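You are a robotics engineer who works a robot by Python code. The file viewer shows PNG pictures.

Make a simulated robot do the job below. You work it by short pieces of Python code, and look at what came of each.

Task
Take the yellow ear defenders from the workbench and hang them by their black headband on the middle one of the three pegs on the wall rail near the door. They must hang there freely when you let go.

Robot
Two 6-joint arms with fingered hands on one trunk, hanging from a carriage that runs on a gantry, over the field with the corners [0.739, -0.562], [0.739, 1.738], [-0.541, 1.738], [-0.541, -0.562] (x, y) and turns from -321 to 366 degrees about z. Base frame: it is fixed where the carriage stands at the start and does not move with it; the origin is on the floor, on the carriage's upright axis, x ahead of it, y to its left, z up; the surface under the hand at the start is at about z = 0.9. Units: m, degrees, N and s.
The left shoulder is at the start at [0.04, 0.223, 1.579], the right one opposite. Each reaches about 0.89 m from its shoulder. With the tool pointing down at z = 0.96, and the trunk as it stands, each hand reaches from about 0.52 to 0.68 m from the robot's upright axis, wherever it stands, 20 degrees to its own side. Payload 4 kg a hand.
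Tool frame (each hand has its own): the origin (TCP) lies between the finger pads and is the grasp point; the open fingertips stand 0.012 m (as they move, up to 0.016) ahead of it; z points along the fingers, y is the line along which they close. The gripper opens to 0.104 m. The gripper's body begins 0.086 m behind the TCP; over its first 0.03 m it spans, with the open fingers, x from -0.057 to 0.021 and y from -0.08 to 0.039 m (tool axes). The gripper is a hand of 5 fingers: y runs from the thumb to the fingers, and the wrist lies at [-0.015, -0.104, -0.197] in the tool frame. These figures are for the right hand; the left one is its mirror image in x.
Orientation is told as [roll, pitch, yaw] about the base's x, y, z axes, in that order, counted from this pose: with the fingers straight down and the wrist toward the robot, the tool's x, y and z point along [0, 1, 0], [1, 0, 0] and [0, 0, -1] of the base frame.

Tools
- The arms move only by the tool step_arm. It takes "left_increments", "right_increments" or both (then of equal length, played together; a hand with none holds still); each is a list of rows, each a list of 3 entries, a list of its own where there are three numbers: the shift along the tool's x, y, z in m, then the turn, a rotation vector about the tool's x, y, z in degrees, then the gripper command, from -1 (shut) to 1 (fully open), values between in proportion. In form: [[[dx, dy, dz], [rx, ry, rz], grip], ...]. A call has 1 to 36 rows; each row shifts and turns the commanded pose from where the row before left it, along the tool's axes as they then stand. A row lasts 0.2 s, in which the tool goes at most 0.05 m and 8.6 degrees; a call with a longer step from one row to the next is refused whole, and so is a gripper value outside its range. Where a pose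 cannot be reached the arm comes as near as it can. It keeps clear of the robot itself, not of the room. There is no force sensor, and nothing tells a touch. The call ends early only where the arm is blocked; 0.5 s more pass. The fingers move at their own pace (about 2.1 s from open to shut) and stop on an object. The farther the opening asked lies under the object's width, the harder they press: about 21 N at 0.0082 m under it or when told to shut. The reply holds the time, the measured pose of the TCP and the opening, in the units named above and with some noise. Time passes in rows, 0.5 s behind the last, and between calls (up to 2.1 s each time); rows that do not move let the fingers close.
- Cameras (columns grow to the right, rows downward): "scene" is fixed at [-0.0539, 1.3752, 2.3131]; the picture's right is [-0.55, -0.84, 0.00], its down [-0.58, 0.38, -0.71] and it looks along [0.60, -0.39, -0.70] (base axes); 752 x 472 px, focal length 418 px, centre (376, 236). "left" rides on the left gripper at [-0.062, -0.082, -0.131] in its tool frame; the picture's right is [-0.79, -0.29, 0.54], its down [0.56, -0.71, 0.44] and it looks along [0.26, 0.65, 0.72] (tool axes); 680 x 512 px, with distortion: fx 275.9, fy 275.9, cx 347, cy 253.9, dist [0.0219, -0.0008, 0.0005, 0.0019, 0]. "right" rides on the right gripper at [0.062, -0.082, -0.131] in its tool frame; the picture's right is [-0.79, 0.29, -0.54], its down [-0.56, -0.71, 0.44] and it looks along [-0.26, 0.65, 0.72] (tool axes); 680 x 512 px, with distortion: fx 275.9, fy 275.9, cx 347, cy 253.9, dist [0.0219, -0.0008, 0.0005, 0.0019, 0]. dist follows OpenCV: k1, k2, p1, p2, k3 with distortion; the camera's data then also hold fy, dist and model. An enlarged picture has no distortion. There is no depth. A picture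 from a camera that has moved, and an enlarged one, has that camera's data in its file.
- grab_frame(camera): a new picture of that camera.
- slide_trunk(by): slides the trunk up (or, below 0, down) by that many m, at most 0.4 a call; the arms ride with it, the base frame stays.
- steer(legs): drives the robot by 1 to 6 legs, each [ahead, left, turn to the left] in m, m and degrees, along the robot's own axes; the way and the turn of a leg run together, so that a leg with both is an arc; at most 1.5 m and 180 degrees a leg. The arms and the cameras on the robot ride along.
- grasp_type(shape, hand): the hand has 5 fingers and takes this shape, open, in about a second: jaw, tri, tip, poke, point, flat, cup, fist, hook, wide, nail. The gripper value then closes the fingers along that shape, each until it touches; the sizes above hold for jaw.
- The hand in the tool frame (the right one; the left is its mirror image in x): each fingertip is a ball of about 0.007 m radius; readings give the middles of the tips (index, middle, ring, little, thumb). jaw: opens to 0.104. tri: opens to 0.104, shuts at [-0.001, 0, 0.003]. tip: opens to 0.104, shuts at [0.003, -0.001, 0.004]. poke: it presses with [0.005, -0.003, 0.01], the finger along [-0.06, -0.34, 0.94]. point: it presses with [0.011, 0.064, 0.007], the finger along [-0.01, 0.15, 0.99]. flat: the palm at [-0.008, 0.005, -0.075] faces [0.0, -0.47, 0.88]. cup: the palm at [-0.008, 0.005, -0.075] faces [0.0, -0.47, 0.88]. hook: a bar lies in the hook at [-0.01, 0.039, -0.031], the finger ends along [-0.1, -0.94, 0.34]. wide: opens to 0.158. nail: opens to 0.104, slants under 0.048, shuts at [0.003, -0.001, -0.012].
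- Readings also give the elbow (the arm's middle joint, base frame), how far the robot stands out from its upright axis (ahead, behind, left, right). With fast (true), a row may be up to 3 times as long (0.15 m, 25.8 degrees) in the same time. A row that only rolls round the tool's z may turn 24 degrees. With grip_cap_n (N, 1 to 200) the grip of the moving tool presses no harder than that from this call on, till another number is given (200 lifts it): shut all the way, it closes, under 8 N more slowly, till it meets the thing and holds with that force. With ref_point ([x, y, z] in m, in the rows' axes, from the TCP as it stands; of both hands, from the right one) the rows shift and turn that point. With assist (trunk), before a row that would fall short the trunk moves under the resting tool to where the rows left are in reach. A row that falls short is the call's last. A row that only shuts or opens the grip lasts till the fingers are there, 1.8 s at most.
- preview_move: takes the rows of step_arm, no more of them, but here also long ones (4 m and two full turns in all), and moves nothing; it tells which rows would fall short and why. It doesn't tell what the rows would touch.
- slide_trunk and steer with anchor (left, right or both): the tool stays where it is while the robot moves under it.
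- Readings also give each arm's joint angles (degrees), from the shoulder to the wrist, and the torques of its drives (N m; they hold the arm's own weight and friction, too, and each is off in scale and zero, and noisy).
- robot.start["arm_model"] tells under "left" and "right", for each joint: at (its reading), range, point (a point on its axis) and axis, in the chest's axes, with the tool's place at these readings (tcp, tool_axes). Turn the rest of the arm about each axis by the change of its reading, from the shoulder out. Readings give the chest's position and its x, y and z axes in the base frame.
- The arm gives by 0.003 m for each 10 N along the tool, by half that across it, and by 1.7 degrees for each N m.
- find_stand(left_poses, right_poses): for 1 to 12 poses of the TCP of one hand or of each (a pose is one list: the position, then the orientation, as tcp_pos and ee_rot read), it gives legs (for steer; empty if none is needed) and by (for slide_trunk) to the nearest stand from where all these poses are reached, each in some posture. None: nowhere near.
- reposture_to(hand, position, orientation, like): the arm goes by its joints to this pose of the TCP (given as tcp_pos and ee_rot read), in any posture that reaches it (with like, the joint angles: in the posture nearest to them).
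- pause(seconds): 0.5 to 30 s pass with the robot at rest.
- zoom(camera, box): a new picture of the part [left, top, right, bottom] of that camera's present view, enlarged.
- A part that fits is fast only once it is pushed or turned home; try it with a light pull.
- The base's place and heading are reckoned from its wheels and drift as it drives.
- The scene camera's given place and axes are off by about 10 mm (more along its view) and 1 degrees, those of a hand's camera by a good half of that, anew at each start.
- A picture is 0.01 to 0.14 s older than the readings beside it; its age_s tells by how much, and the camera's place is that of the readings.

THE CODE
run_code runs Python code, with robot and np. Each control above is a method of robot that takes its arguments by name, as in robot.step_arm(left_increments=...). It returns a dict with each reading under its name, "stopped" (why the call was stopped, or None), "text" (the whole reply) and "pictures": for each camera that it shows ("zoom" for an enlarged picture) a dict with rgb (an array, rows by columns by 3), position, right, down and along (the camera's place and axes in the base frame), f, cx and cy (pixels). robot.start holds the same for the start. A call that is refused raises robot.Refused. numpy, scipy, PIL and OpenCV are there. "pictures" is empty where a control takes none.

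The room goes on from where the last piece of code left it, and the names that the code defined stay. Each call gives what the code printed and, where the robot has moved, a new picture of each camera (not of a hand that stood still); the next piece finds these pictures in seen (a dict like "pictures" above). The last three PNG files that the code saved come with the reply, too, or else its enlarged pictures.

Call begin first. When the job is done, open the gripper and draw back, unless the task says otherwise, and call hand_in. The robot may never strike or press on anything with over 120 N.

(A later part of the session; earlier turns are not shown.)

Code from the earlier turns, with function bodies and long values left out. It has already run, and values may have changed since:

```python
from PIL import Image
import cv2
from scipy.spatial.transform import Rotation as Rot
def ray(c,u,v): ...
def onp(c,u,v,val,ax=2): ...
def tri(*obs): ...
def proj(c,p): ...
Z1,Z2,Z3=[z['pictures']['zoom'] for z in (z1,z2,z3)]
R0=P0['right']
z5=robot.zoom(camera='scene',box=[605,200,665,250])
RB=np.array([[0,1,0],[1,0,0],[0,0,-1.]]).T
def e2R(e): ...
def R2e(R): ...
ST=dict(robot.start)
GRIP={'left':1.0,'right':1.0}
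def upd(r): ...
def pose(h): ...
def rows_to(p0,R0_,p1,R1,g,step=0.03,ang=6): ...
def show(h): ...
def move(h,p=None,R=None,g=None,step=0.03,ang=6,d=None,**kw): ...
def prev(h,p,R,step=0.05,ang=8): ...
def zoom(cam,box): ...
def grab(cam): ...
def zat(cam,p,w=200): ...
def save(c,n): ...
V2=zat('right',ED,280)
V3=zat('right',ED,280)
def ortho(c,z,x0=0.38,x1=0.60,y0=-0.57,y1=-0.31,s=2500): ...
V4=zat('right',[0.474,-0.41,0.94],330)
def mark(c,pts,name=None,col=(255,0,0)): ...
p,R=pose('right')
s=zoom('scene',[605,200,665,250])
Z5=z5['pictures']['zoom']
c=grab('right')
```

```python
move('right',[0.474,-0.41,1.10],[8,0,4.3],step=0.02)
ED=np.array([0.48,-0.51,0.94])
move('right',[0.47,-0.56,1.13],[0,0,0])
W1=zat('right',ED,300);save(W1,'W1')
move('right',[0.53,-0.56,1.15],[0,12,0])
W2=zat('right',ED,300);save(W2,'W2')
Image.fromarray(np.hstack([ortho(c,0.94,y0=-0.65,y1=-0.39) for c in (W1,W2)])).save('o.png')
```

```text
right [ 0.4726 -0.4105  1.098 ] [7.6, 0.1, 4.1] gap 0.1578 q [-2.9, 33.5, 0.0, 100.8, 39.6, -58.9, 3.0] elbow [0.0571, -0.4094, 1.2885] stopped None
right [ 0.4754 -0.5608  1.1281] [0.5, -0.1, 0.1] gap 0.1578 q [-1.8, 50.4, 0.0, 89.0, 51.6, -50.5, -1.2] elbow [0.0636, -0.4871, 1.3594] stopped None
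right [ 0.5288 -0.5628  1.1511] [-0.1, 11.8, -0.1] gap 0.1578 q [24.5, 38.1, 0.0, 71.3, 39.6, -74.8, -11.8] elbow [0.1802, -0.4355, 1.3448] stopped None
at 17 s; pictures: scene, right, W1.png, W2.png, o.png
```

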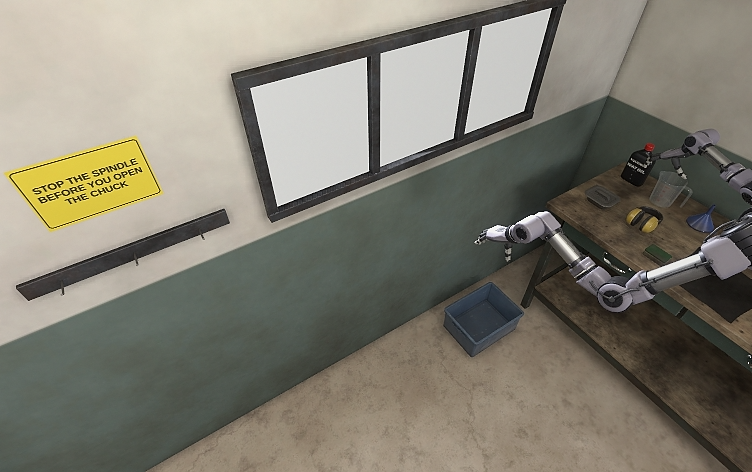

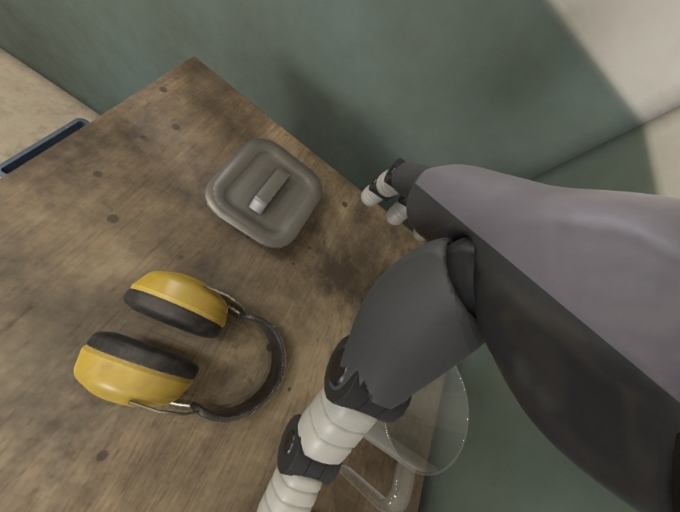

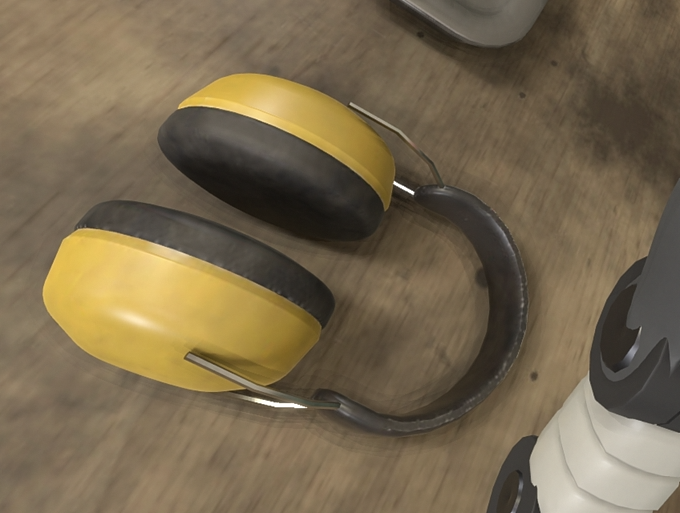

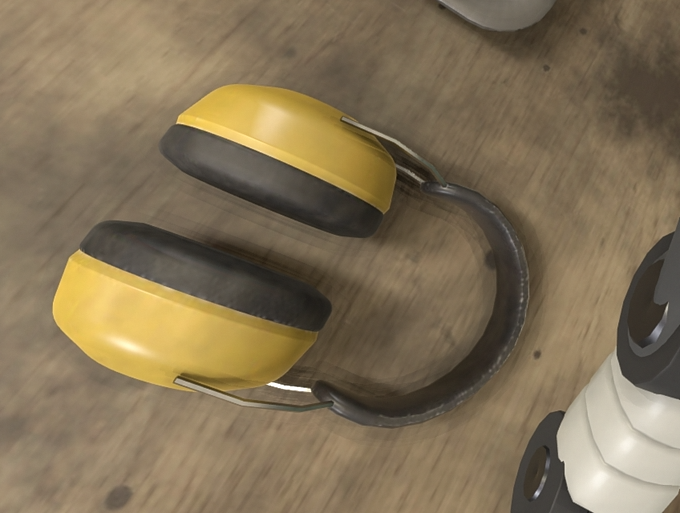

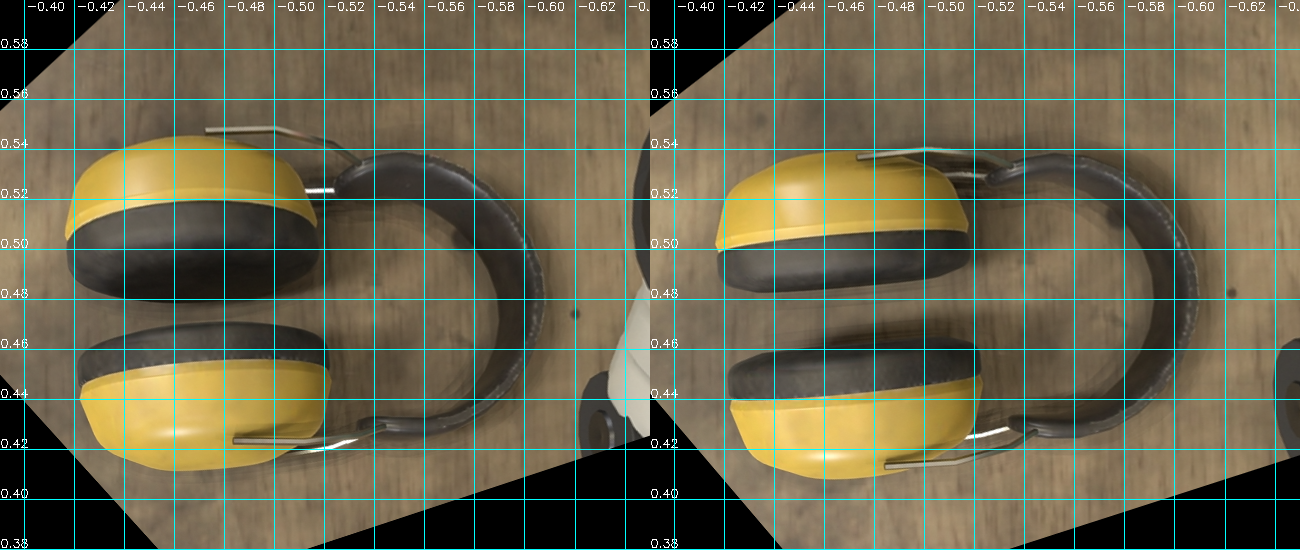

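```python
wn,_=tri((W1,187,356),(W2,176,381));wf,_=tri((W1,350,104),(W2,342,119));print(wn,wf)
move('right',[0.474,-0.485,1.10],[8,0,4.3])
print(prev('right',[0.474,-0.47,0.931],[8,0,4.3]))
move('right',[0.474,-0.478,0.985],[8,0,4.3],step=0.02)
c=grab('right')
mark(c,[wn,wf],'m')
save(zoom('scene',[605,190,685,240]),'s')
```

```text
[ 0.4198 -0.4859  0.9785] [ 0.5308 -0.4758  0.9752]
right [ 0.4747 -0.4804  1.1021] [7.7, 0.1, 4.4] gap 0.1578 q [-1.8, 43.1, 0.0, 92.6, 52.8, -53.7, -3.1] elbow [0.0622, -0.4599, 1.3299] stopped None
every row is in reach
right fingertips at the last pose, as now bent (base frame): [[0.556, -0.453, 0.949], [0.559, -0.476, 0.945], [0.561, -0.501, 0.945], [0.554, -0.529, 0.959], [0.388, -0.479, 0.944]]
right [ 0.4718 -0.4791  0.9825] [8.6, 0.0, 4.5] gap 0.1578 q [5.7, 31.5, 0.0, 68.9, 55.0, -45.3, -24.1] elbow [0.0973, -0.4021, 1.2906] stopped None
at 20 s; pictures: scene, right, m.png, s.png
```

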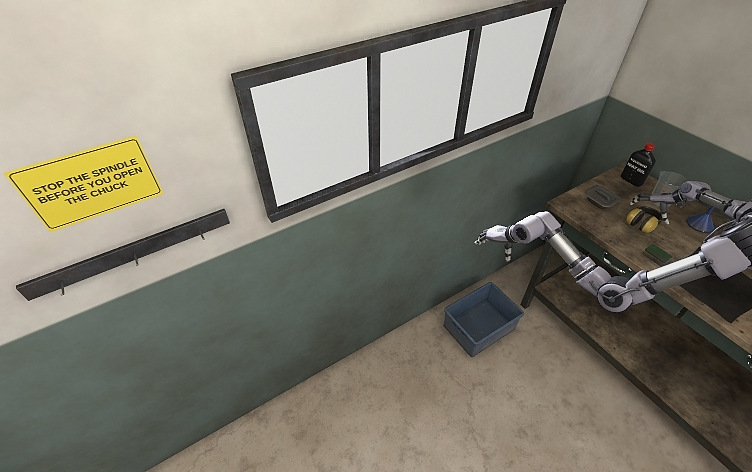

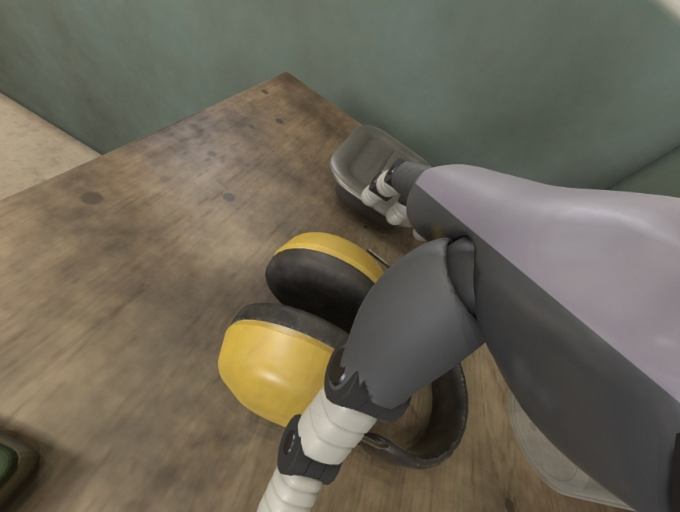

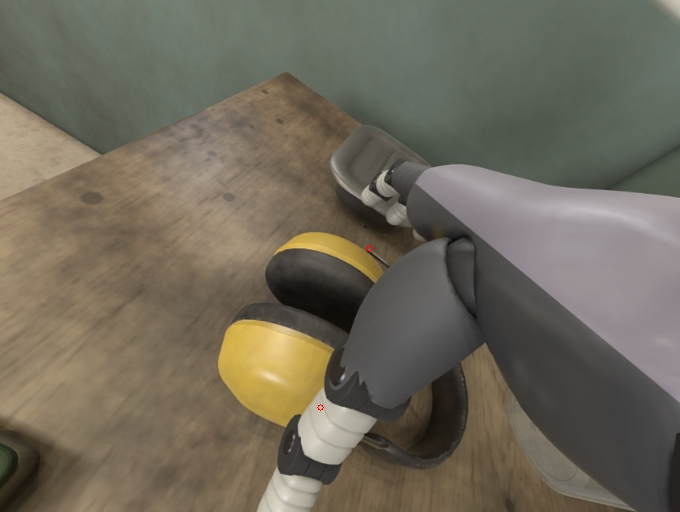

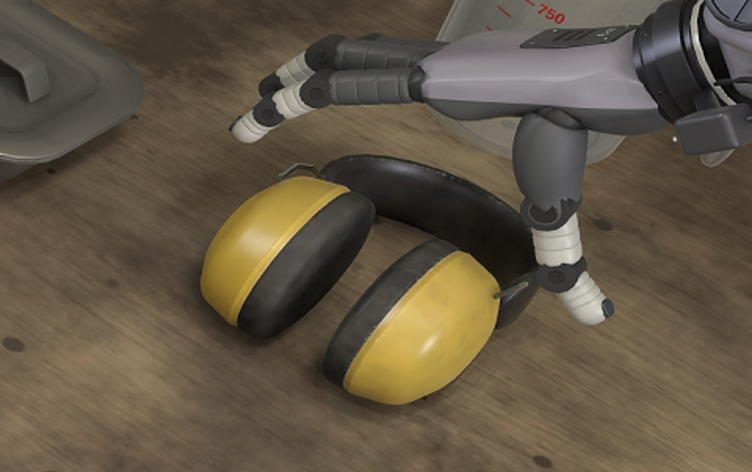

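```python
move('right',[0.4735,-0.472,0.955],[8,0,4.5],step=0.01)
a=zoom('scene',[605,190,685,240]);c1=grab('right')
move('right',[0.4735,-0.470,0.938],[8,0,4.5],step=0.006)
b=zoom('scene',[605,190,685,240]);c2=grab('right')
Image.fromarray(np.hstack([a['rgb'],b['rgb']])).save('s.png')
Image.fromarray(np.hstack([mark(c1,[wn,wf]),mark(c2,[wn,wf])])).save('m.png')
print(ST['right_fingertips'],ST['right_joint torques'])
```

```text
right [ 0.472  -0.4738  0.9561] [7.8, -0.1, 4.3] gap 0.1578 q [7.9, 28.7, 0.0, 63.0, 54.5, -42.5, -28.6] elbow [0.1132, -0.3865, 1.2843] stopped None
right [ 0.4742 -0.4689  0.9392] [7.7, -0.1, 4.3] gap 0.1578 q [10.7, 27.0, 0.0, 57.1, 55.6, -40.8, -33.1] elbow [0.1284, -0.3769, 1.2862] stopped None
[[0.0139, 0.085, -0.0174], [-0.0103, 0.0862, -0.0153], [-0.0334, 0.0867, -0.0199], [-0.0597, 0.0772, -0.0374], [0.0003, -0.0852, -0.0146]] [11.78, 10.91, 0.37, 6.24, -0.49, 0.62, 0.01]
at 22 s; pictures: scene, right, s.png, m.png
```

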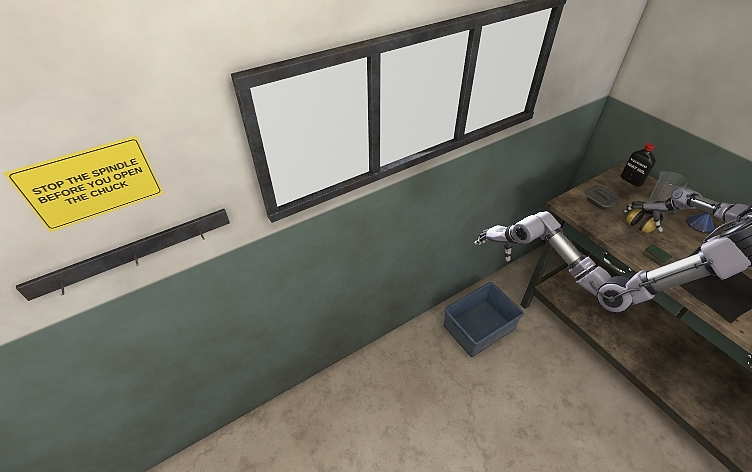

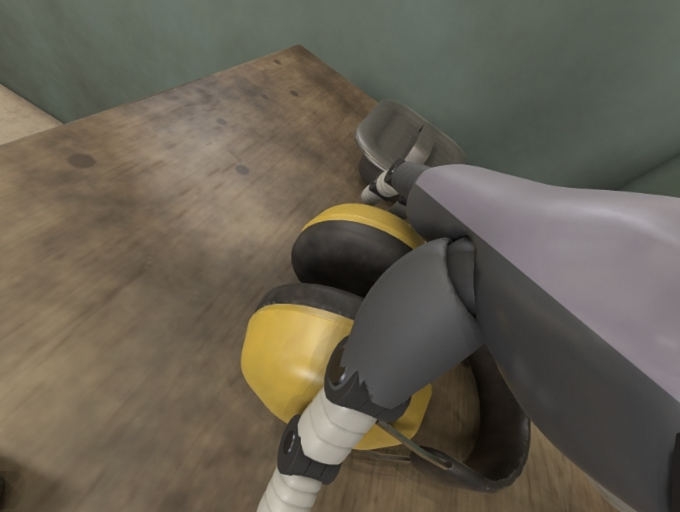

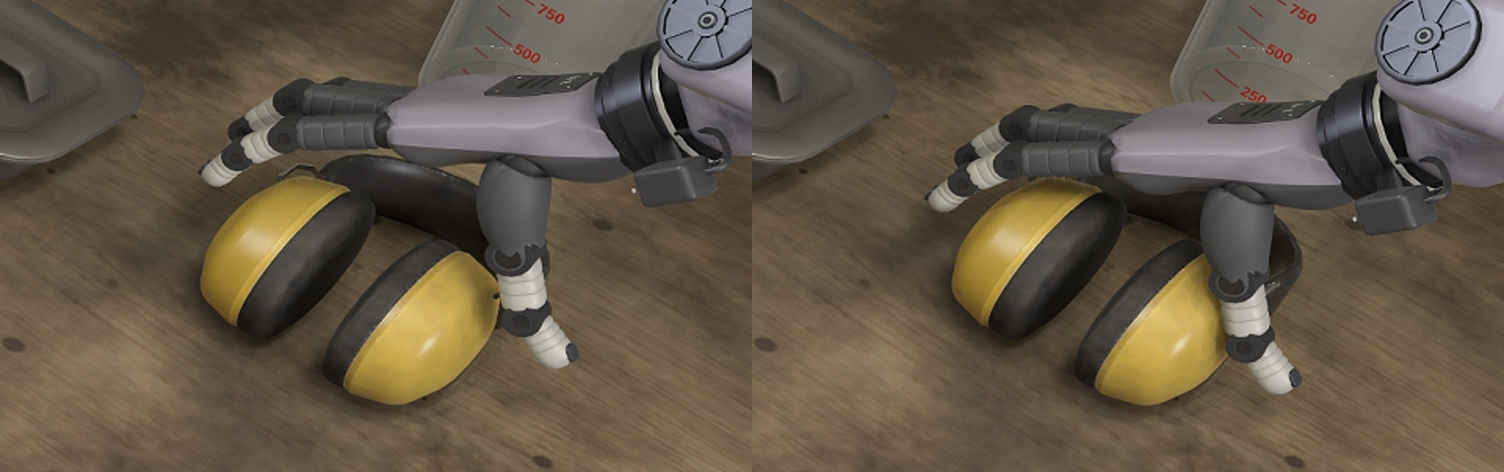

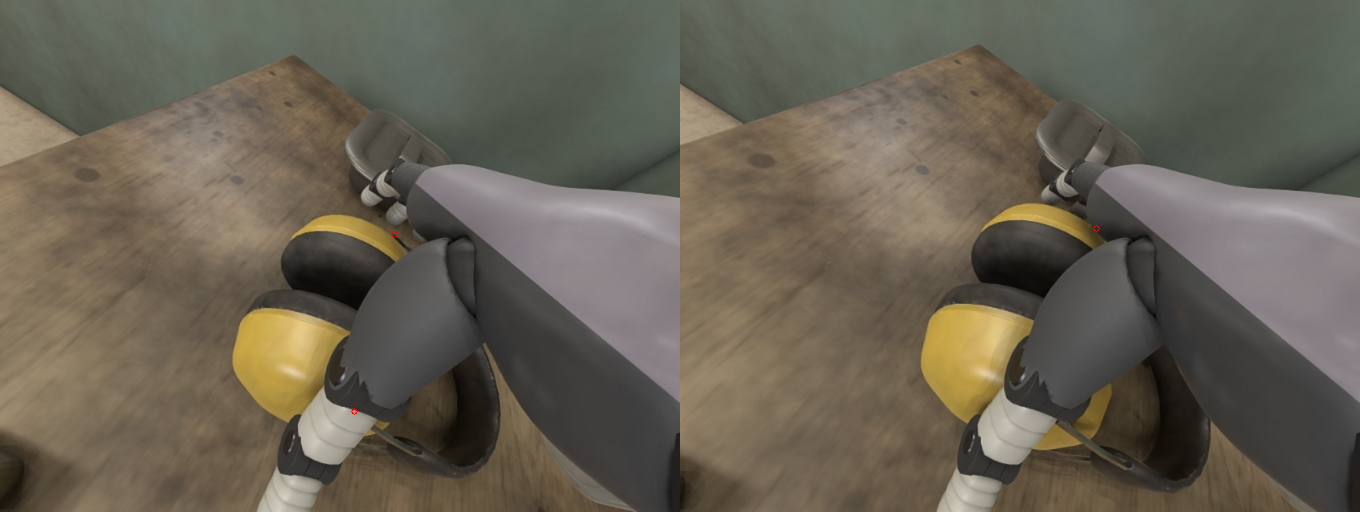

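```python
def grip(h,g,n=3,**kw):
    GRIP[h]=g
    r=upd(robot.step_arm(**{h+'_increments':[[[0,0,0],[0,0,0],g]]*n},**kw));show(h);print(ST[h+'_fingertips']);return r
r=grip('right',-1,4)
print(r['text'])
save(zoom('scene',[605,190,685,240]),'s')
```

```text
right [ 0.4763 -0.4678  0.9401] [7.7, -0.3, 4.4] gap 0.133 q [10.5, 27.0, 0.0, 57.5, 55.7, -40.7, -33.0] elbow [0.1284, -0.3769, 1.2862] stopped None
[[0.0121, 0.0718, -0.0057], [-0.01, 0.0725, -0.0038], [-0.0336, 0.0738, -0.008], [-0.0581, 0.069, -0.0288], [0.0011, -0.0793, -0.0095]]
time: 24.1
left_tcp_pos: [0.5926, 0.4237, 1.1687]
left_ee_rot: [0.0, 0.0, 0.1]
left_finger_gap: 0.1039
left_shape: jaw
left_fingertips: [[-0.0107, 0.0589, 0.0037], [0.0101, 0.0591, 0.0039], [0.0307, 0.0587, -0.0004], [0.0553, 0.0544, -0.0178], [0.0001, -0.0587, 0.0021]]
left_joint angles: [22.1, 22.9, 0.0, 85.7, 23.3, -71.2, -1.7]
left_joint torques: [20.61, 5.92, -0.17, 6.57, -0.74, 0.84, 0.07]
left_elbow: [0.1879, 0.3563, 1.2963]
right_tcp_pos: [0.4763, -0.4678, 0.9401]
right_ee_rot: [7.7, -0.3, 4.4]
right_finger_gap: 0.133
right_shape: wide
right_fingertips: [[0.0121, 0.0718, -0.0057], [-0.01, 0.0725, -0.0038], [-0.0336, 0.0738, -0.008], [-0.0581, 0.069, -0.0288], [0.0011, -0.0793, -0.0095]]
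right_joint angles: [10.5, 27.0, 0.0, 57.5, 55.7, -40.7, -33.0]
right_joint torques: [9.31, 11.14, 0.34, 4.55, -0.64, 0.55, -0.08]
right_elbow: [0.1284, -0.3769, 1.2862]
right joints allow a turn about the tool's z of: [110.0, -20.0]
trunk travel left (down, up): [-0.752, 0.048]
robot x, y, heading: [-0.0008, -0.0051, 0.1]
stands out: [0.668, 0.094, 0.487, 0.57]
chest position: [0.0002, 0.0001, 1.5798]
chest axes: [[1.0, 0.0, 0.0001], [0.0, 1.0, -0.0001], [-0.0001, 0.0001, 1.0]]
at 24 s; pictures: scene, right, s.png
```

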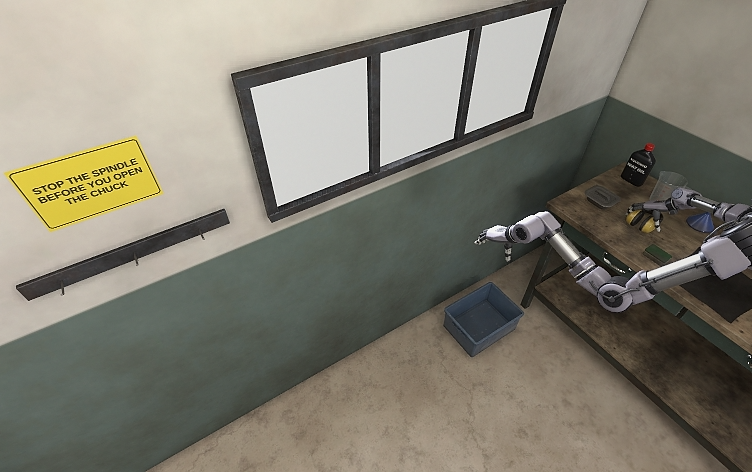

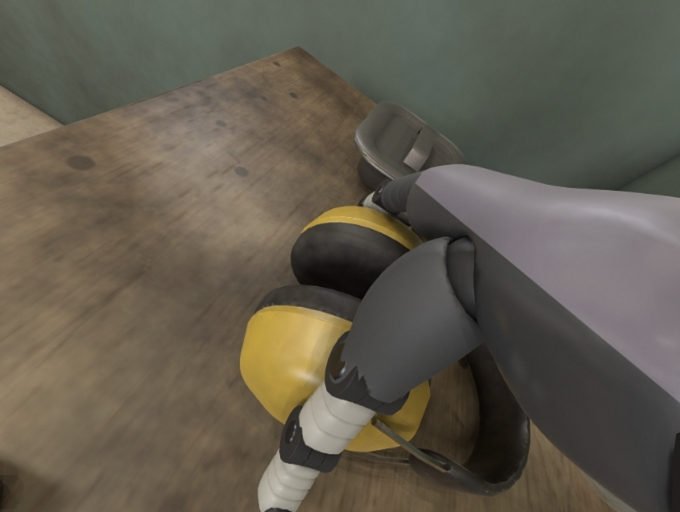

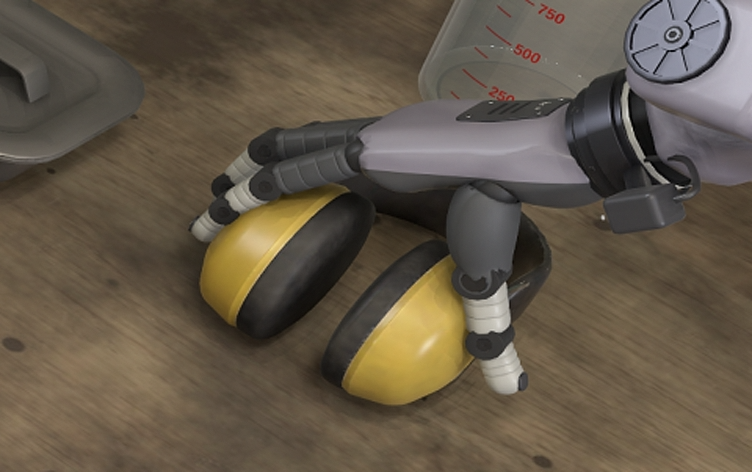

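```python
c0=grab('right')
move('right',d=[0,0,0.015],step=0.004)
upd(robot.pause(seconds=1))
show('right');print(ST['right_fingertips'],ST['right_joint torques'])
c1=grab('right')
save(zoom('scene',[605,190,685,240]),'s')
Image.fromarray(np.hstack([c0['rgb'],c1['rgb']])).save('m.png')
```

```text
right [ 0.4752 -0.468   0.9531] [7.8, 0.0, 4.3] gap 0.1187 q [8.7, 27.9, 0.0, 62.0, 53.8, -42.3, -28.9] elbow [0.1189, -0.3838, 1.2832] stopped None
right [ 0.4754 -0.4679  0.9531] [7.8, -0.1, 4.3] gap 0.1181 q [8.8, 27.8, 0.0, 61.9, 53.9, -42.3, -29.0] elbow [0.1189, -0.3838, 1.2832] stopped None
[[0.0125, 0.064, 0.0], [-0.0102, 0.0658, 0.0016], [-0.0318, 0.0649, -0.0035], [-0.0559, 0.0599, -0.0215], [0.0024, -0.0705, -0.0039]] [12.79, 12.17, 0.25, 6.9, -0.41, 0.72, 0.01]
at 26 s; pictures: scene, right, s.png, m.png
```

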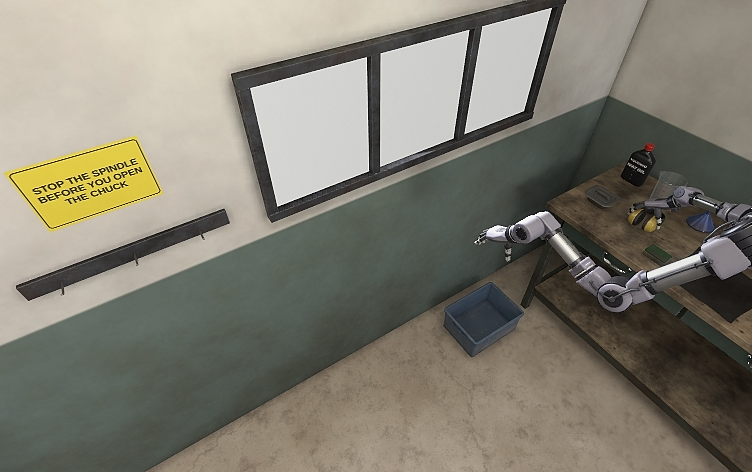

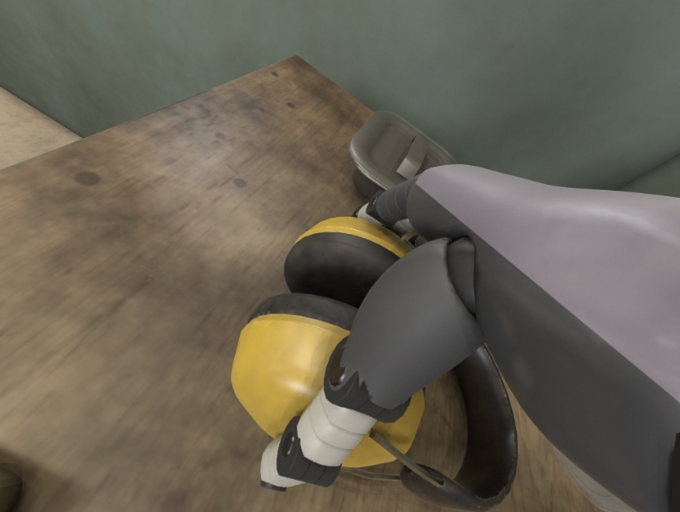

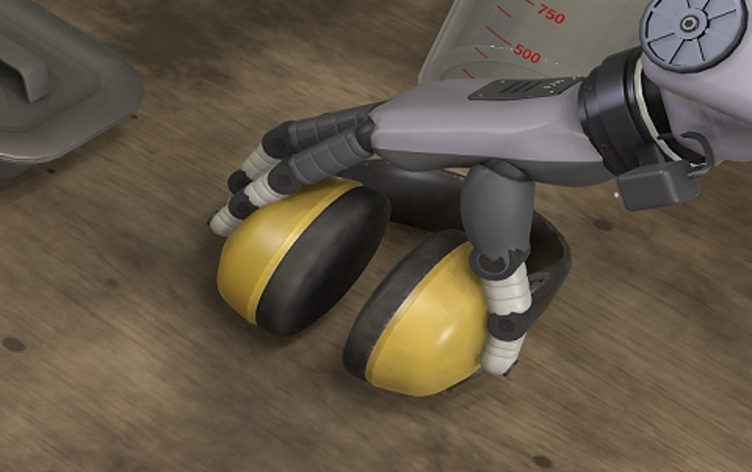

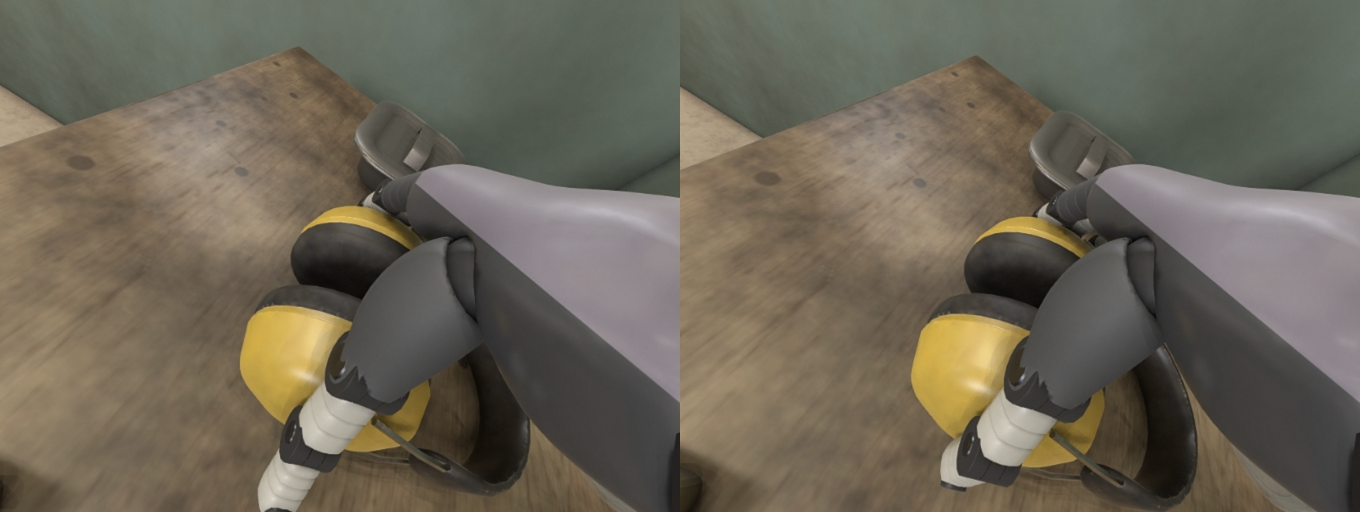

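```python
move('right',d=[0,0,-0.005],step=0.003)
grip('right',0.65,3)
grip('right',1,3)
move('right',d=[0,-0.008,0.06],step=0.01)
move('right',[0.47,-0.56,1.14],[0,0,0])
W1=zat('right',ED,300);save(W1,'W1')
F1=grab('right')
move('right',[0.53,-0.54,1.17],[0,12,0])
W2=zat('right',ED,300);save(W2,'W2')
Image.fromarray(np.hstack([ortho(c,0.935,y0=-0.65,y1=-0.39) for c in (W1,W2)])).save('o.png')
```

```text
right [ 0.4752 -0.4687  0.9478] [7.5, -0.1, 4.4] gap 0.1193 q [9.3, 27.6, 0.0, 60.5, 54.2, -41.7, -30.2] elbow [0.1165, -0.3822, 1.2834] stopped None
right [ 0.4771 -0.4685  0.9493] [7.6, -0.4, 4.4] gap 0.125 q [9.2, 27.6, 0.0, 60.6, 54.3, -41.4, -30.4] elbow [0.1165, -0.3822, 1.2834] stopped None
[[0.0125, 0.0663, -0.0024], [-0.0099, 0.067, 0.0006], [-0.0324, 0.0676, -0.0038], [-0.0552, 0.0581, -0.0198], [0.0009, -0.0724, -0.0052]]
right [ 0.4756 -0.4675  0.948 ] [7.7, -0.2, 4.4] gap 0.1572 q [9.4, 27.5, 0.0, 60.2, 54.4, -41.7, -30.4] elbow [0.1198, -0.3827, 1.2828] stopped None
[[0.0147, 0.0845, -0.0177], [-0.0101, 0.0859, -0.016], [-0.034, 0.0855, -0.0203], [-0.0597, 0.0778, -0.04], [0.0006, -0.0847, -0.0142]]
right [ 0.477  -0.4765  1.0078] [7.7, -0.2, 4.4] gap 0.1572 q [4.0, 32.7, 0.0, 75.1, 51.7, -47.4, -18.4] elbow [0.0913, -0.4088, 1.2949] stopped None
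right [ 0.4693 -0.559   1.1398] [0.2, 0.5, 0.2] gap 0.1573 q [-3.6, 52.6, 0.0, 91.8, 51.8, -51.0, 1.5] elbow [0.0584, -0.4948, 1.3684] stopped None
right [ 0.5299 -0.5401  1.1714] [0.1, 11.8, 0.0] gap 0.1573 q [23.2, 38.1, 0.0, 77.4, 39.2, -78.1, -8.0] elbow [0.174, -0.4335, 1.3432] stopped None
at 37 s; pictures: scene, right, W1.png, W2.png, o.png
```

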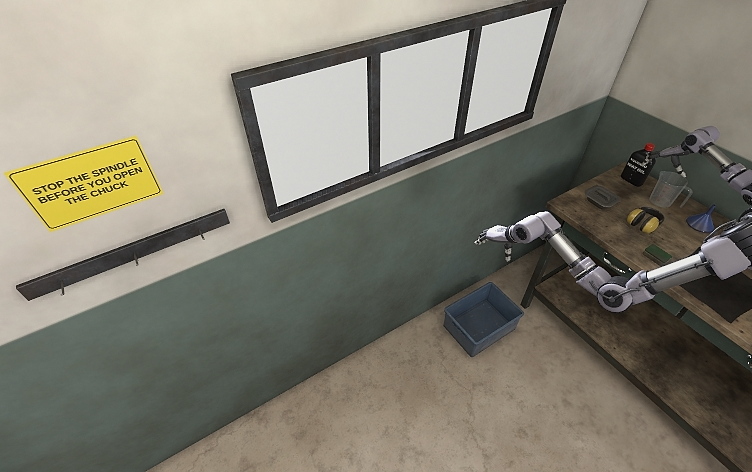

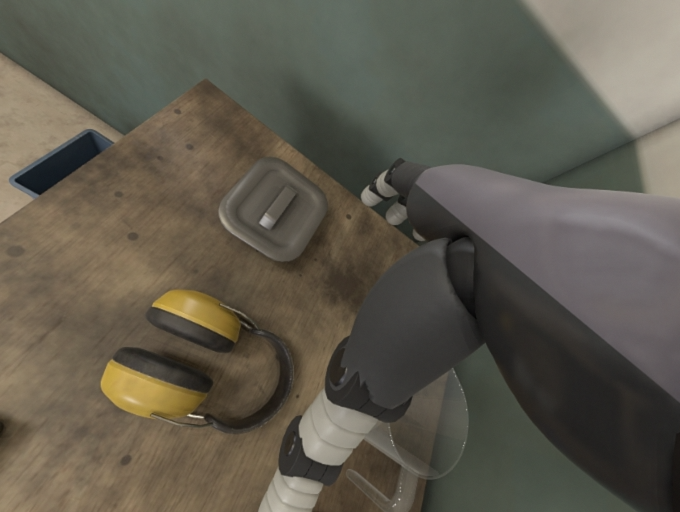

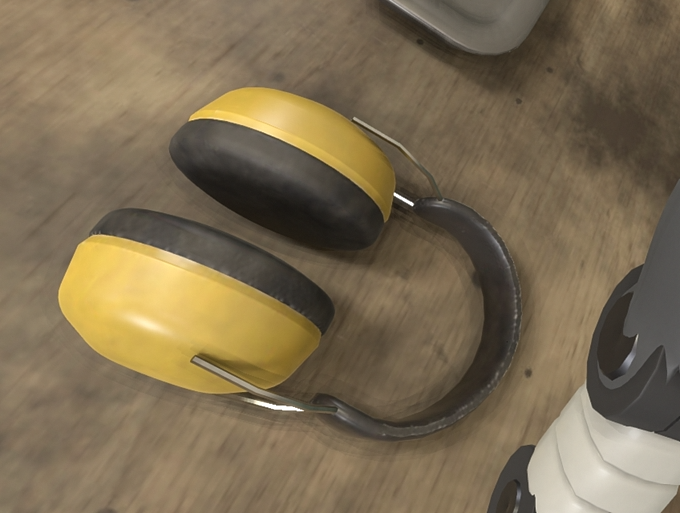

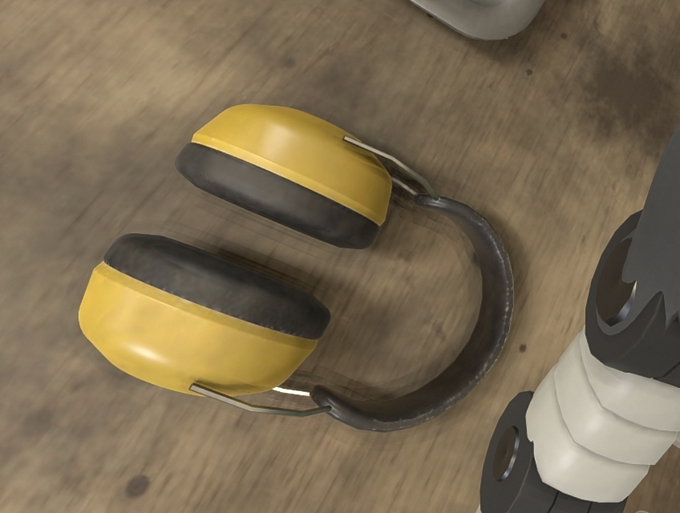

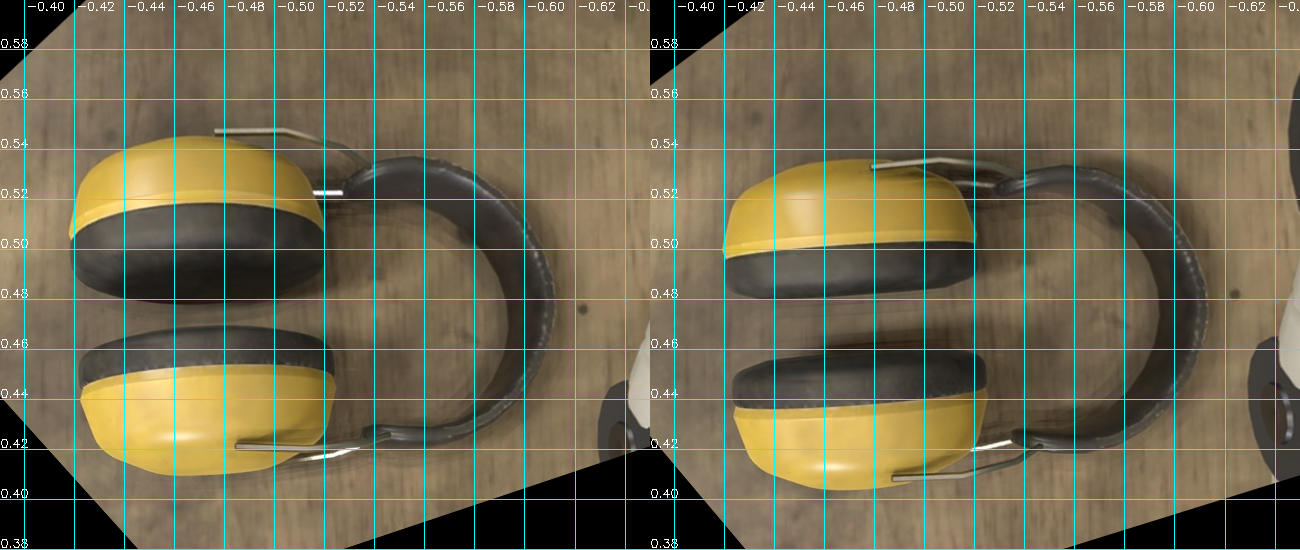

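```python
def Rx(a): return Rot.from_euler('x',a,degrees=True).as_matrix()
def Ry(a): return Rot.from_euler('y',a,degrees=True).as_matrix()
def Rz(a): return Rot.from_euler('z',a,degrees=True).as_matrix()
def plan(cup,yaw,tilt=9,phi=40,Lc=0.082,Rb=0.053):
    Ro=Rz(yaw)@Rx(tilt)   # object axes: x across, -y to apex, z band axis
    pg=cup+Ro@np.array([Rb*np.sin(np.radians(phi)),-Lc-Rb*np.cos(np.radians(phi)),0.001])
    Rg=Ro@Rz(-90+phi)@RB
    return pg,Rg,Ro
cup=np.array([0.4735,-0.471,0.938])
pg,Rg,Ro=plan(cup,3.3)
print(pg,R2e(Rg))
def piv(a,pg,Rg,Ro,cup,lift=0):
    Q=Rot.from_rotvec(-np.radians(a)*Ro[:,0]).as_matrix()
    t=np.radians(a-9)
    h=np.sqrt((0.038*np.cos(t))**2+(0.051*np.sin(t))**2)-0.0384
    return cup+Q@(pg-cup)+[0,0,h+lift],Q@Rg
ps=[list(pg+[0,0,0.12])+list(R2e(Rg))]
for a in (0,33,66,99):
    p,R=piv(a,pg,Rg,Ro,cup);ps.append(list(p)+list(R2e(R)));print(np.round(ps[-1],3))
print(robot.find_stand(left_poses=[[float(x) for x in q] for q in ps])['text'])
print('jug base',onp(Z2,500,198,0.9), 'ref',onp(Z2,463,290,0.9), 'bottle',onp(Z2,425,140,0.9),'funnel',onp(Z2,608,262,0.9))
print('jug rim', tri((Z2,530,130),(seen['right'],430,420)))
print(onp(Z2,416,268,0.938),onp(Z2,425,270,0.938))
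```

```text
[ 0.5145 -0.5901  0.9198] [  5.8131   6.8826 -46.3501]
[  0.514  -0.59    0.92    5.813   6.883 -46.35 ]
[  0.514  -0.58    0.991 -15.97  -18.154 -44.132]
[  0.511  -0.535   1.05  -44.706 -39.975 -29.687]
[  0.507  -0.468   1.073 -90.    -50.      3.3  ]
legs: [[0.0, -0.225, 0.0], [0.0, 0.0, -60.0]]
by: -0.2
jug base [ 0.5431 -0.8192  0.9   ] ref [ 0.4361 -0.5252  0.9   ] bottle [ 0.7295 -0.8674  0.9   ] funnel [ 0.3352 -0.8096  0.9   ]
jug rim (array([ 0.5035, -0.6274,  1.1602]), array([0.0029, 0.0029]))
[ 0.4995 -0.4573  0.938 ] [ 0.4879 -0.4657  0.938 ]
at 37 s; pictures: scene
```

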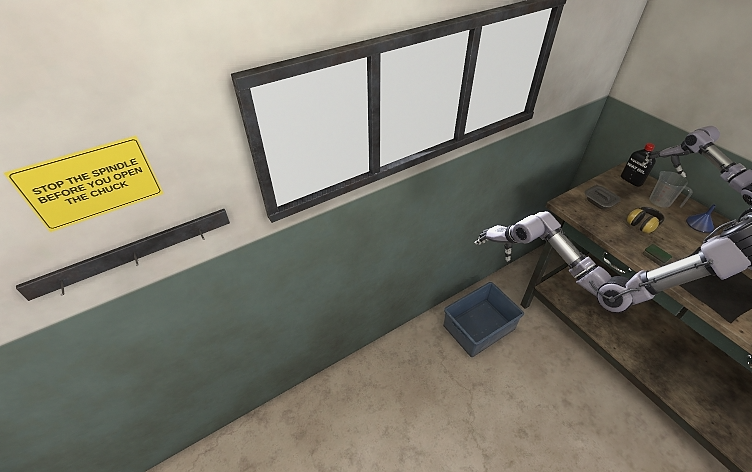

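```python
from scipy.optimize import least_squares
AM=robot.start['arm_model']
def fk(h,q):
    m=AM[h];R=np.eye(3);t=np.zeros(3);pts=[]
    for i in range(7):
        pt=np.array(m['point'][i]);pts.append(R@pt+t)
        ax=np.array(m['axis'][i])
        if np.linalg.norm(ax)<0.5: continue
        Q=Rot.from_rotvec(ax/np.linalg.norm(ax)*np.radians(q[i]-m['at'][i])).as_matrix()
        t=t+R@(pt-Q@pt);R=R@Q
    return R@np.array(m['tcp'])+t,R@np.array(m['tool_axes']).T,pts
IDX=[0,1,3,4,5,6]
def ik(h,p,R,q0,st):
    C=Rz(st[2]);c=np.array([st[0],st[1],st[3]])
    pl=C.T@(np.array(p)-c);Rl=C.T@R
    rg=np.array(AM[h]['range'])[IDX]
    def f(x):
        q=np.zeros(7);q[IDX]=x;a,b,_=fk(h,q)
        return np.r_[(a-pl)*5,Rot.from_matrix(b.T@Rl).as_rotvec()]
    s=least_squares(f,np.clip(np.array(q0)[IDX],rg[:,0]+.1,rg[:,1]-.1),bounds=(rg[:,0],rg[:,1]),max_nfev=60)
    q=np.zeros(7);q[IDX]=s.x;pts=fk(h,q)[2]
    return q,np.linalg.norm(s.fun),C@pts[3]+c,C@pts[5]+c
def chk(h,poses,st,q0=None):
    q=AM[h]['at'] if q0 is None else q0
    print('stand',st)
    for P in poses:
        q,e,el,wr=ik(h,P[:3],e2R(P[3:]),q,st);print('  ',np.round(q),round(e,3),'el',np.round(el,2),'wr',np.round(wr,2))
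print(fk('right',ST['right_joint angles'])[0]+ST['chest position'],ST['right_tcp_pos'])
pp=[ps[0]]
for a in (0,20,40,60,80,99):
    p,R=piv(a,pg,Rg,Ro,cup);pp.append(list(p)+list(R2e(R)))
pp.append(list(p+[0,0,0.15])+list(R2e(R)))
for st in [(0,-0.225,-60,1.38),(0.1,-0.05,-70,1.45),(0.2,0.05,-90,1.45),(0.15,0.0,-75,1.5),(0.3,0.1,-90,1.4)]:
    chk('left',pp,st)
```

```text
[ 0.5298 -0.5415  1.1707] [0.5299, -0.5401, 1.1714]
stand (0, -0.225, -60, 1.38)
   [ 28.  -7.   0.  95. -19. -94.   7.] 0.0 el [ 0.27 -0.33  1.09] wr [ 0.46 -0.54  1.25]
   [ 21.  -6.   0.  82. -18. -76.  12.] 0.0 el [ 0.26 -0.3   1.07] wr [ 0.46 -0.54  1.13]
   [ 12.  -3.   0. 100.  -7. -66.  15.] 0.0 el [ 0.25 -0.24  1.05] wr [ 0.45 -0.47  1.14]
   [  1.   3.   0. 112.   3. -49.  22.] 0.0 el [ 0.25 -0.17  1.04] wr [ 0.45 -0.4   1.13]
   [-10.  10.   0. 116.   8. -24.  32.] 0.0 el [ 0.25 -0.09  1.04] wr [ 0.44 -0.34  1.1 ]
   [-18.  15.   0. 113.  23.   7.  29.] 0.03 el [ 0.26 -0.04  1.05] wr [ 0.45 -0.3   1.04]
   [-19.  14.   0. 103.  16.  35.  43.] 0.0 el [ 0.24 -0.04  1.05] wr [ 0.44 -0.27  0.98]
   [-26.  50.   0. 137.  97.  38. -17.] 0.0 el [0.41 0.04 1.17] wr [ 0.44 -0.27  1.13]
stand (0.1, -0.05, -70, 1.45)
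   [ 38. -13.   0.  62. -29. -76.  28.] 0.0 el [ 0.33 -0.25  1.2 ] wr [ 0.46 -0.54  1.25]
   [ 38. -10.   0.  38. -33. -55.  40.] 0.0 el [ 0.34 -0.25  1.2 ] wr [ 0.46 -0.54  1.13]
   [ 23. -11.   0.  66. -30. -47.  38.] 0.0 el [ 0.32 -0.18  1.15] wr [ 0.45 -0.47  1.14]
   [ 11. -10.   0.  81. -28. -31.  42.] 0.0 el [ 0.3  -0.12  1.12] wr [ 0.45 -0.4   1.13]
   [  1.  -0.   0.  81. -86.  -6. 117.] 0.0 el [ 0.33 -0.05  1.11] wr [ 0.44 -0.34  1.1 ]
   [  -5.    6.    0.   88. -129.  -15.  172.] 0.151 el [0.36 0.   1.11] wr [ 0.42 -0.3   1.08]
   [ -11.    4.    0.   94. -128.  -24.  172.] 0.409 el [0.33 0.03 1.11] wr [ 0.4  -0.27  1.08]
   [  -9.   10.    0.  108. -121.  -19.  172.] 0.154 el [0.37 0.03 1.11] wr [ 0.43 -0.27  1.17]
stand (0.2, 0.05, -90, 1.45)
   [ 39.  -3.   0.  61. -27. -81.  43.] 0.0 el [ 0.41 -0.23  1.2 ] wr [ 0.46 -0.54  1.25]
   [ 40.  -2.   0.  35. -30. -60.  54.] 0.0 el [ 0.41 -0.24  1.21] wr [ 0.46 -0.54  1.13]
   [ 24.  -3.   0.  64. -35. -53.  59.] 0.0 el [ 0.41 -0.16  1.15] wr [ 0.45 -0.47  1.14]
   [ 12.  -2.   0.  77. -48. -38.  74.] 0.0 el [ 0.41 -0.09  1.12] wr [ 0.45 -0.4   1.13]
   [  1.   2.   0.  81. -85. -26. 121.] 0.0 el [ 0.44 -0.03  1.11] wr [ 0.44 -0.34  1.1 ]
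   [  -5.    8.    0.   80. -125.  -35.  172.] 0.005 el [0.47 0.01 1.11] wr [ 0.44 -0.3   1.05]
   [  -9.    5.    0.   84. -128.  -46.  172.] 0.26 el [0.45 0.03 1.11] wr [ 0.41 -0.27  1.04]
   [  -9.   11.    0.  101. -123.  -40.  172.] 0.003 el [0.49 0.03 1.11] wr [ 0.44 -0.27  1.13]
stand (0.15, 0.0, -75, 1.5)
   [ 41. -12.   0.  46. -33. -67.  40.] 0.0 el [ 0.37 -0.24  1.27] wr [ 0.46 -0.54  1.25]
   [ 51.  -9.   0.   2. -46. -37.  66.] 0.066 el [ 0.4  -0.27  1.31] wr [ 0.46 -0.52  1.13]
   [ 28. -10.   0.  46. -43. -37.  58.] 0.0 el [ 0.37 -0.18  1.22] wr [ 0.45 -0.47  1.14]
   [ 15.  -9.   0.  63. -56. -22.  75.] 0.0 el [ 0.35 -0.11  1.18] wr [ 0.45 -0.4   1.13]
   [   5.    1.    0.   69. -123.  -13.  157.] 0.0 el [ 0.4  -0.04  1.16] wr [ 0.44 -0.34  1.1 ]
   [  -2.    1.    0.   77. -135.  -23.  172.] 0.185 el [0.38 0.   1.16] wr [ 0.42 -0.3   1.09]
   [  -7.   -2.    0.   82. -136.  -33.  172.] 0.447 el [0.36 0.03 1.15] wr [ 0.4  -0.28  1.09]
   [  -8.    2.    0.  100. -130.  -24.  172.] 0.207 el [0.38 0.04 1.16] wr [ 0.42 -0.27  1.18]
stand (0.3, 0.1, -90, 1.4)
   [ 52. -12.   0.  43. -34. -81.  51.] 0.0 el [ 0.45 -0.22  1.22] wr [ 0.46 -0.54  1.25]
   [ 60. -10.   0.   3. -40. -55.  70.] 0.007 el [ 0.46 -0.25  1.26] wr [ 0.46 -0.53  1.13]
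   [ 34. -13.   0.  53. -46. -57.  65.] 0.0 el [ 0.45 -0.15  1.14] wr [ 0.45 -0.47  1.14]
   [ 21. -14.   0.  71. -60. -43.  75.] 0.0 el [ 0.44 -0.09  1.1 ] wr [ 0.45 -0.4   1.13]
   [ 10. -12.   0.  78. -88. -30. 109.] 0.0 el [ 0.45 -0.03  1.07] wr [ 0.44 -0.34  1.1 ]
   [   3.   -6.    0.   80. -128.  -32.  159.] 0.0 el [0.48 0.01 1.06] wr [ 0.44 -0.3   1.05]
   [  -1.   -7.    0.   81. -141.  -45.  172.] 0.167 el [0.48 0.04 1.06] wr [ 0.42 -0.27  1.02]
   [   0.   -8.    0.  100. -135.  -31.  164.] 0.0 el [0.48 0.03 1.06] wr [ 0.44 -0.27  1.13]
at 37 s; pictures: none, as the robot has not moved
```

```python
import itertools,time
def fastfk(h,q):
    m=FM[h];R=np.eye(3);t=np.zeros(3);ax_=[];pt_=[]
    for i in IDX:
        pt,ax,K,K2,at=m[i]
        pt_.append(R@pt+t);ax_.append(R@ax)
        a=np.radians(q[i]-at);Q=np.eye(3)+np.sin(a)*K+(1-np.cos(a))*K2
        t=t+R@(pt-Q@pt);R=R@Q
    return R@m['tcp']+t,R@m['ax'],np.array(ax_),np.array(pt_)
FM={}
for h in('left','right'):
    m=AM[h];FM[h]={'tcp':np.array(m['tcp']),'ax':Rot.from_matrix(np.array(m['tool_axes']).T).as_matrix()}
    for i in IDX:
        ax=np.array(m['axis'][i]);ax/=np.linalg.norm(ax);K=np.array([[0,-ax[2],ax[1]],[ax[2],0,-ax[0]],[-ax[1],ax[0],0]])
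        FM[h][i]=(np.array(m['point'][i]),ax,K,K@K,m['at'][i])
def fik(h,p,R,q0,st,it=25):
    C=Rz(st[2]);c=np.array([st[0],st[1],st[3]]);pl=C.T@(np.array(p)-c);Rl=C.T@R
    q=np.array(q0,float);rg=np.array(AM[h]['range'])
    for k in range(it):
        a,b,ax,pt=fastfk(h,q)
        e=np.r_[(pl-a)*4,cv2.Rodrigues(Rl@b.T)[0].ravel()]
        if np.linalg.norm(e)<1e-3: break
        J=np.vstack([np.cross(ax,a-pt).T*4,ax.T])
        dq=J.T@np.linalg.solve(J@J.T+1e-4*np.eye(6),e);n=np.abs(dq).max()
        if n>0.4:dq*=0.4/n
        q[IDX]+=np.degrees(dq);q=np.clip(q,rg[:,0],rg[:,1])
    return q,np.linalg.norm(e),C@pt[2]+c
path=[(pg+[0,0,0.10],Rg),(pg+[0,0,0.05],Rg)]+[piv(a,pg,Rg,Ro,cup) for a in range(0,100,9)]
path+= [(path[-1][0]+[0,0,d],path[-1][1]) for d in (0.03,0.06)]
res=[];t0=time.time();rg=np.array(AM['left']['range'])[IDX]
for st in itertools.product([-0.2,-0.12,-0.05,0.02,0.1],[-0.35,-0.25,-0.15,-0.05],[-80,-65,-50,-35],[1.36,1.44,1.52]):
    q=AM['left']['at'];qs=[];ok=True;ez=9
    for p,R in path:
        q,e,el=fik('left',p,R,q,st);ez=min(ez,el[2])
        if e>5e-3: ok=False;break
        qs.append(q[IDX])
    if not ok: continue
    qs=np.array(qs);mg=min((qs-rg[:,0]).min(),(rg[:,1]-qs).min())
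    res.append((np.abs(np.diff(qs,axis=0)).max(),mg,ez,st,qs))
res.sort(key=lambda r:r[0]);print(time.time()-t0,len(res))
for r in res[:20]: print(round(r[0],1),round(r[1]),round(r[2],2),r[3],np.round(r[4][2]),np.round(r[4][-3]))
```

```text
4.894384860992432 5
14.8 7 1.1 (0.1, -0.25, -65, 1.44) [  5. -13.  91. -27. -69.  18.] [-31.   2. 100.   8.  49.  41.]
15.8 18 1.02 (-0.05, -0.35, -50, 1.36) [ 17.  -3.  94.  -9. -81.   1.] [-22.  27. 102.  17.  39.  55.]
27.3 5 1.07 (-0.2, -0.35, -35, 1.36) [ 54.  -6.  32.  -5. -55.  -8.] [ 22.  28.  58. 159. -52. -78.]
34.4 4 1.04 (-0.12, -0.25, -35, 1.36) [ 56. -17.  22. -18. -50.   6.] [ 16.  16.  75. 150. -39. -81.]
51.1 38 1.2 (-0.12, -0.35, -65, 1.52) [  9.  19.  68.   6. -50.  15.] [-10.  26.  46.  20.  77.  62.]
at 37 s; pictures: none, as the robot has not moved
```

```python
path=[(pg+[0,0,0.10],Rg),(pg+[0,0,0.05],Rg)]+[piv(a,pg,Rg,Ro,cup) for a in np.linspace(0,99,23)]
path+= [(path[-1][0]+[0,0,d],path[-1][1]) for d in (0.03,0.06,0.09)]
def ev(st,path=path):
    q=[15,0,0,95,-10,-85,5];qs=[];ez=9
    for p,R in path:
        q,e,el=fik('left',p,R,q,st);ez=min(ez,el[2])
        if e>5e-3: return None
        qs.append(q[IDX])
    qs=np.array(qs);mg=min((qs-rg[:,0]).min(),(rg[:,1]-qs).min())
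    return (np.abs(np.diff(qs[2:],axis=0)).max(),mg,ez,st,qs)
res=[];t0=time.time()
for st in itertools.product([-0.1,-0.05,0,0.05,0.1],[-0.38,-0.34,-0.3,-0.26,-0.22],[-75,-67,-60,-52],[1.40,1.45,1.50]):
    r=ev(st)
    if r: res.append(r)
res.sort(key=lambda r:r[0]);print(time.time()-t0,len(res))
for r in res[:25]: print(round(r[0],1),round(r[1]),round(r[2],2),r[3],np.round(r[4][2]),np.round(r[4][-4]))
```

```text
9.410545825958252 7
8.9 17 1.16 (0.05, -0.34, -60, 1.5) [ -1.  -5.  89. -18. -60.  15.] [-28.  12.  81.  10.  64.  49.]
11.4 33 1.13 (-0.1, -0.3, -60, 1.45) [ 19.  10.  73.  -2. -63.  11.] [-14.  26.  75.  19.  56.  55.]
11.6 9 1.06 (0.05, -0.26, -60, 1.4) [ 12. -11.  92. -23. -75.  11.] [-27.   9. 105.  10.  40.  44.]
16.4 16 1.06 (0, -0.22, -60, 1.4) [ 21.  -6.  78. -19. -72.  14.] [-18.  12.  97.  12.  38.  45.]
17.8 35 1.17 (-0.1, -0.38, -60, 1.5) [  7.  16.  77.   4. -56.  12.] [-15.  27.  59.  18.  72.  61.]
36.1 25 1.08 (-0.1, -0.38, -52, 1.4) [ 15.   8.  88.   1. -73.   3.] [-19.  32.  86.  20.  51.  60.]
45.0 27 1.08 (-0.1, -0.22, -60, 1.4) [ 31.   4.  63.  -8. -66.  11.] [-8. 22. 83. 18. 42. 51.]
at 37 s; pictures: none, as the robot has not moved
```

```python
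print('back edge',onp(R0,468,480,0.9),onp(R0,468,440,0.9),onp(seen['right'],420,505,0.9))
move('right',[0.48,-0.35,1.28],[0,0,0])
upd(robot.grasp_type(shape='jaw',hand='right'))
print(prev('right',[0.35,-0.35,1.32],[0,0,-90]))
```

```text
back edge [ 0.4059 -0.8929  0.9   ] [ 0.4649 -0.8935  0.9   ] [ 0.4303 -0.8929  0.9   ]
right [ 0.4812 -0.3519  1.2773] [-0.2, 0.0, 0.0] gap 0.1573 q [10.0, 26.2, 0.0, 125.7, 23.2, -95.6, 15.0] elbow [0.119, -0.374, 1.2824] stopped None
right hand would fall short: row 8, 9, 10, 11, 12 (row 8: joint 5 at its end (1 is at the shoulder); short by 0.007 m and 4.0 degrees; no clear posture reaches the last pose from here; it does with the tool turned by [15.0, 0.0, 0.0] degrees about the base axes; with assist the robot looks for a place from which the rows are in reach)
right fingertips at the last pose, as now bent (base frame): [[0.36, -0.405, 1.318], [0.339, -0.41, 1.319], [0.317, -0.413, 1.324], [0.294, -0.407, 1.343], [0.349, -0.289, 1.321]]
at 40 s; pictures: scene, right
```

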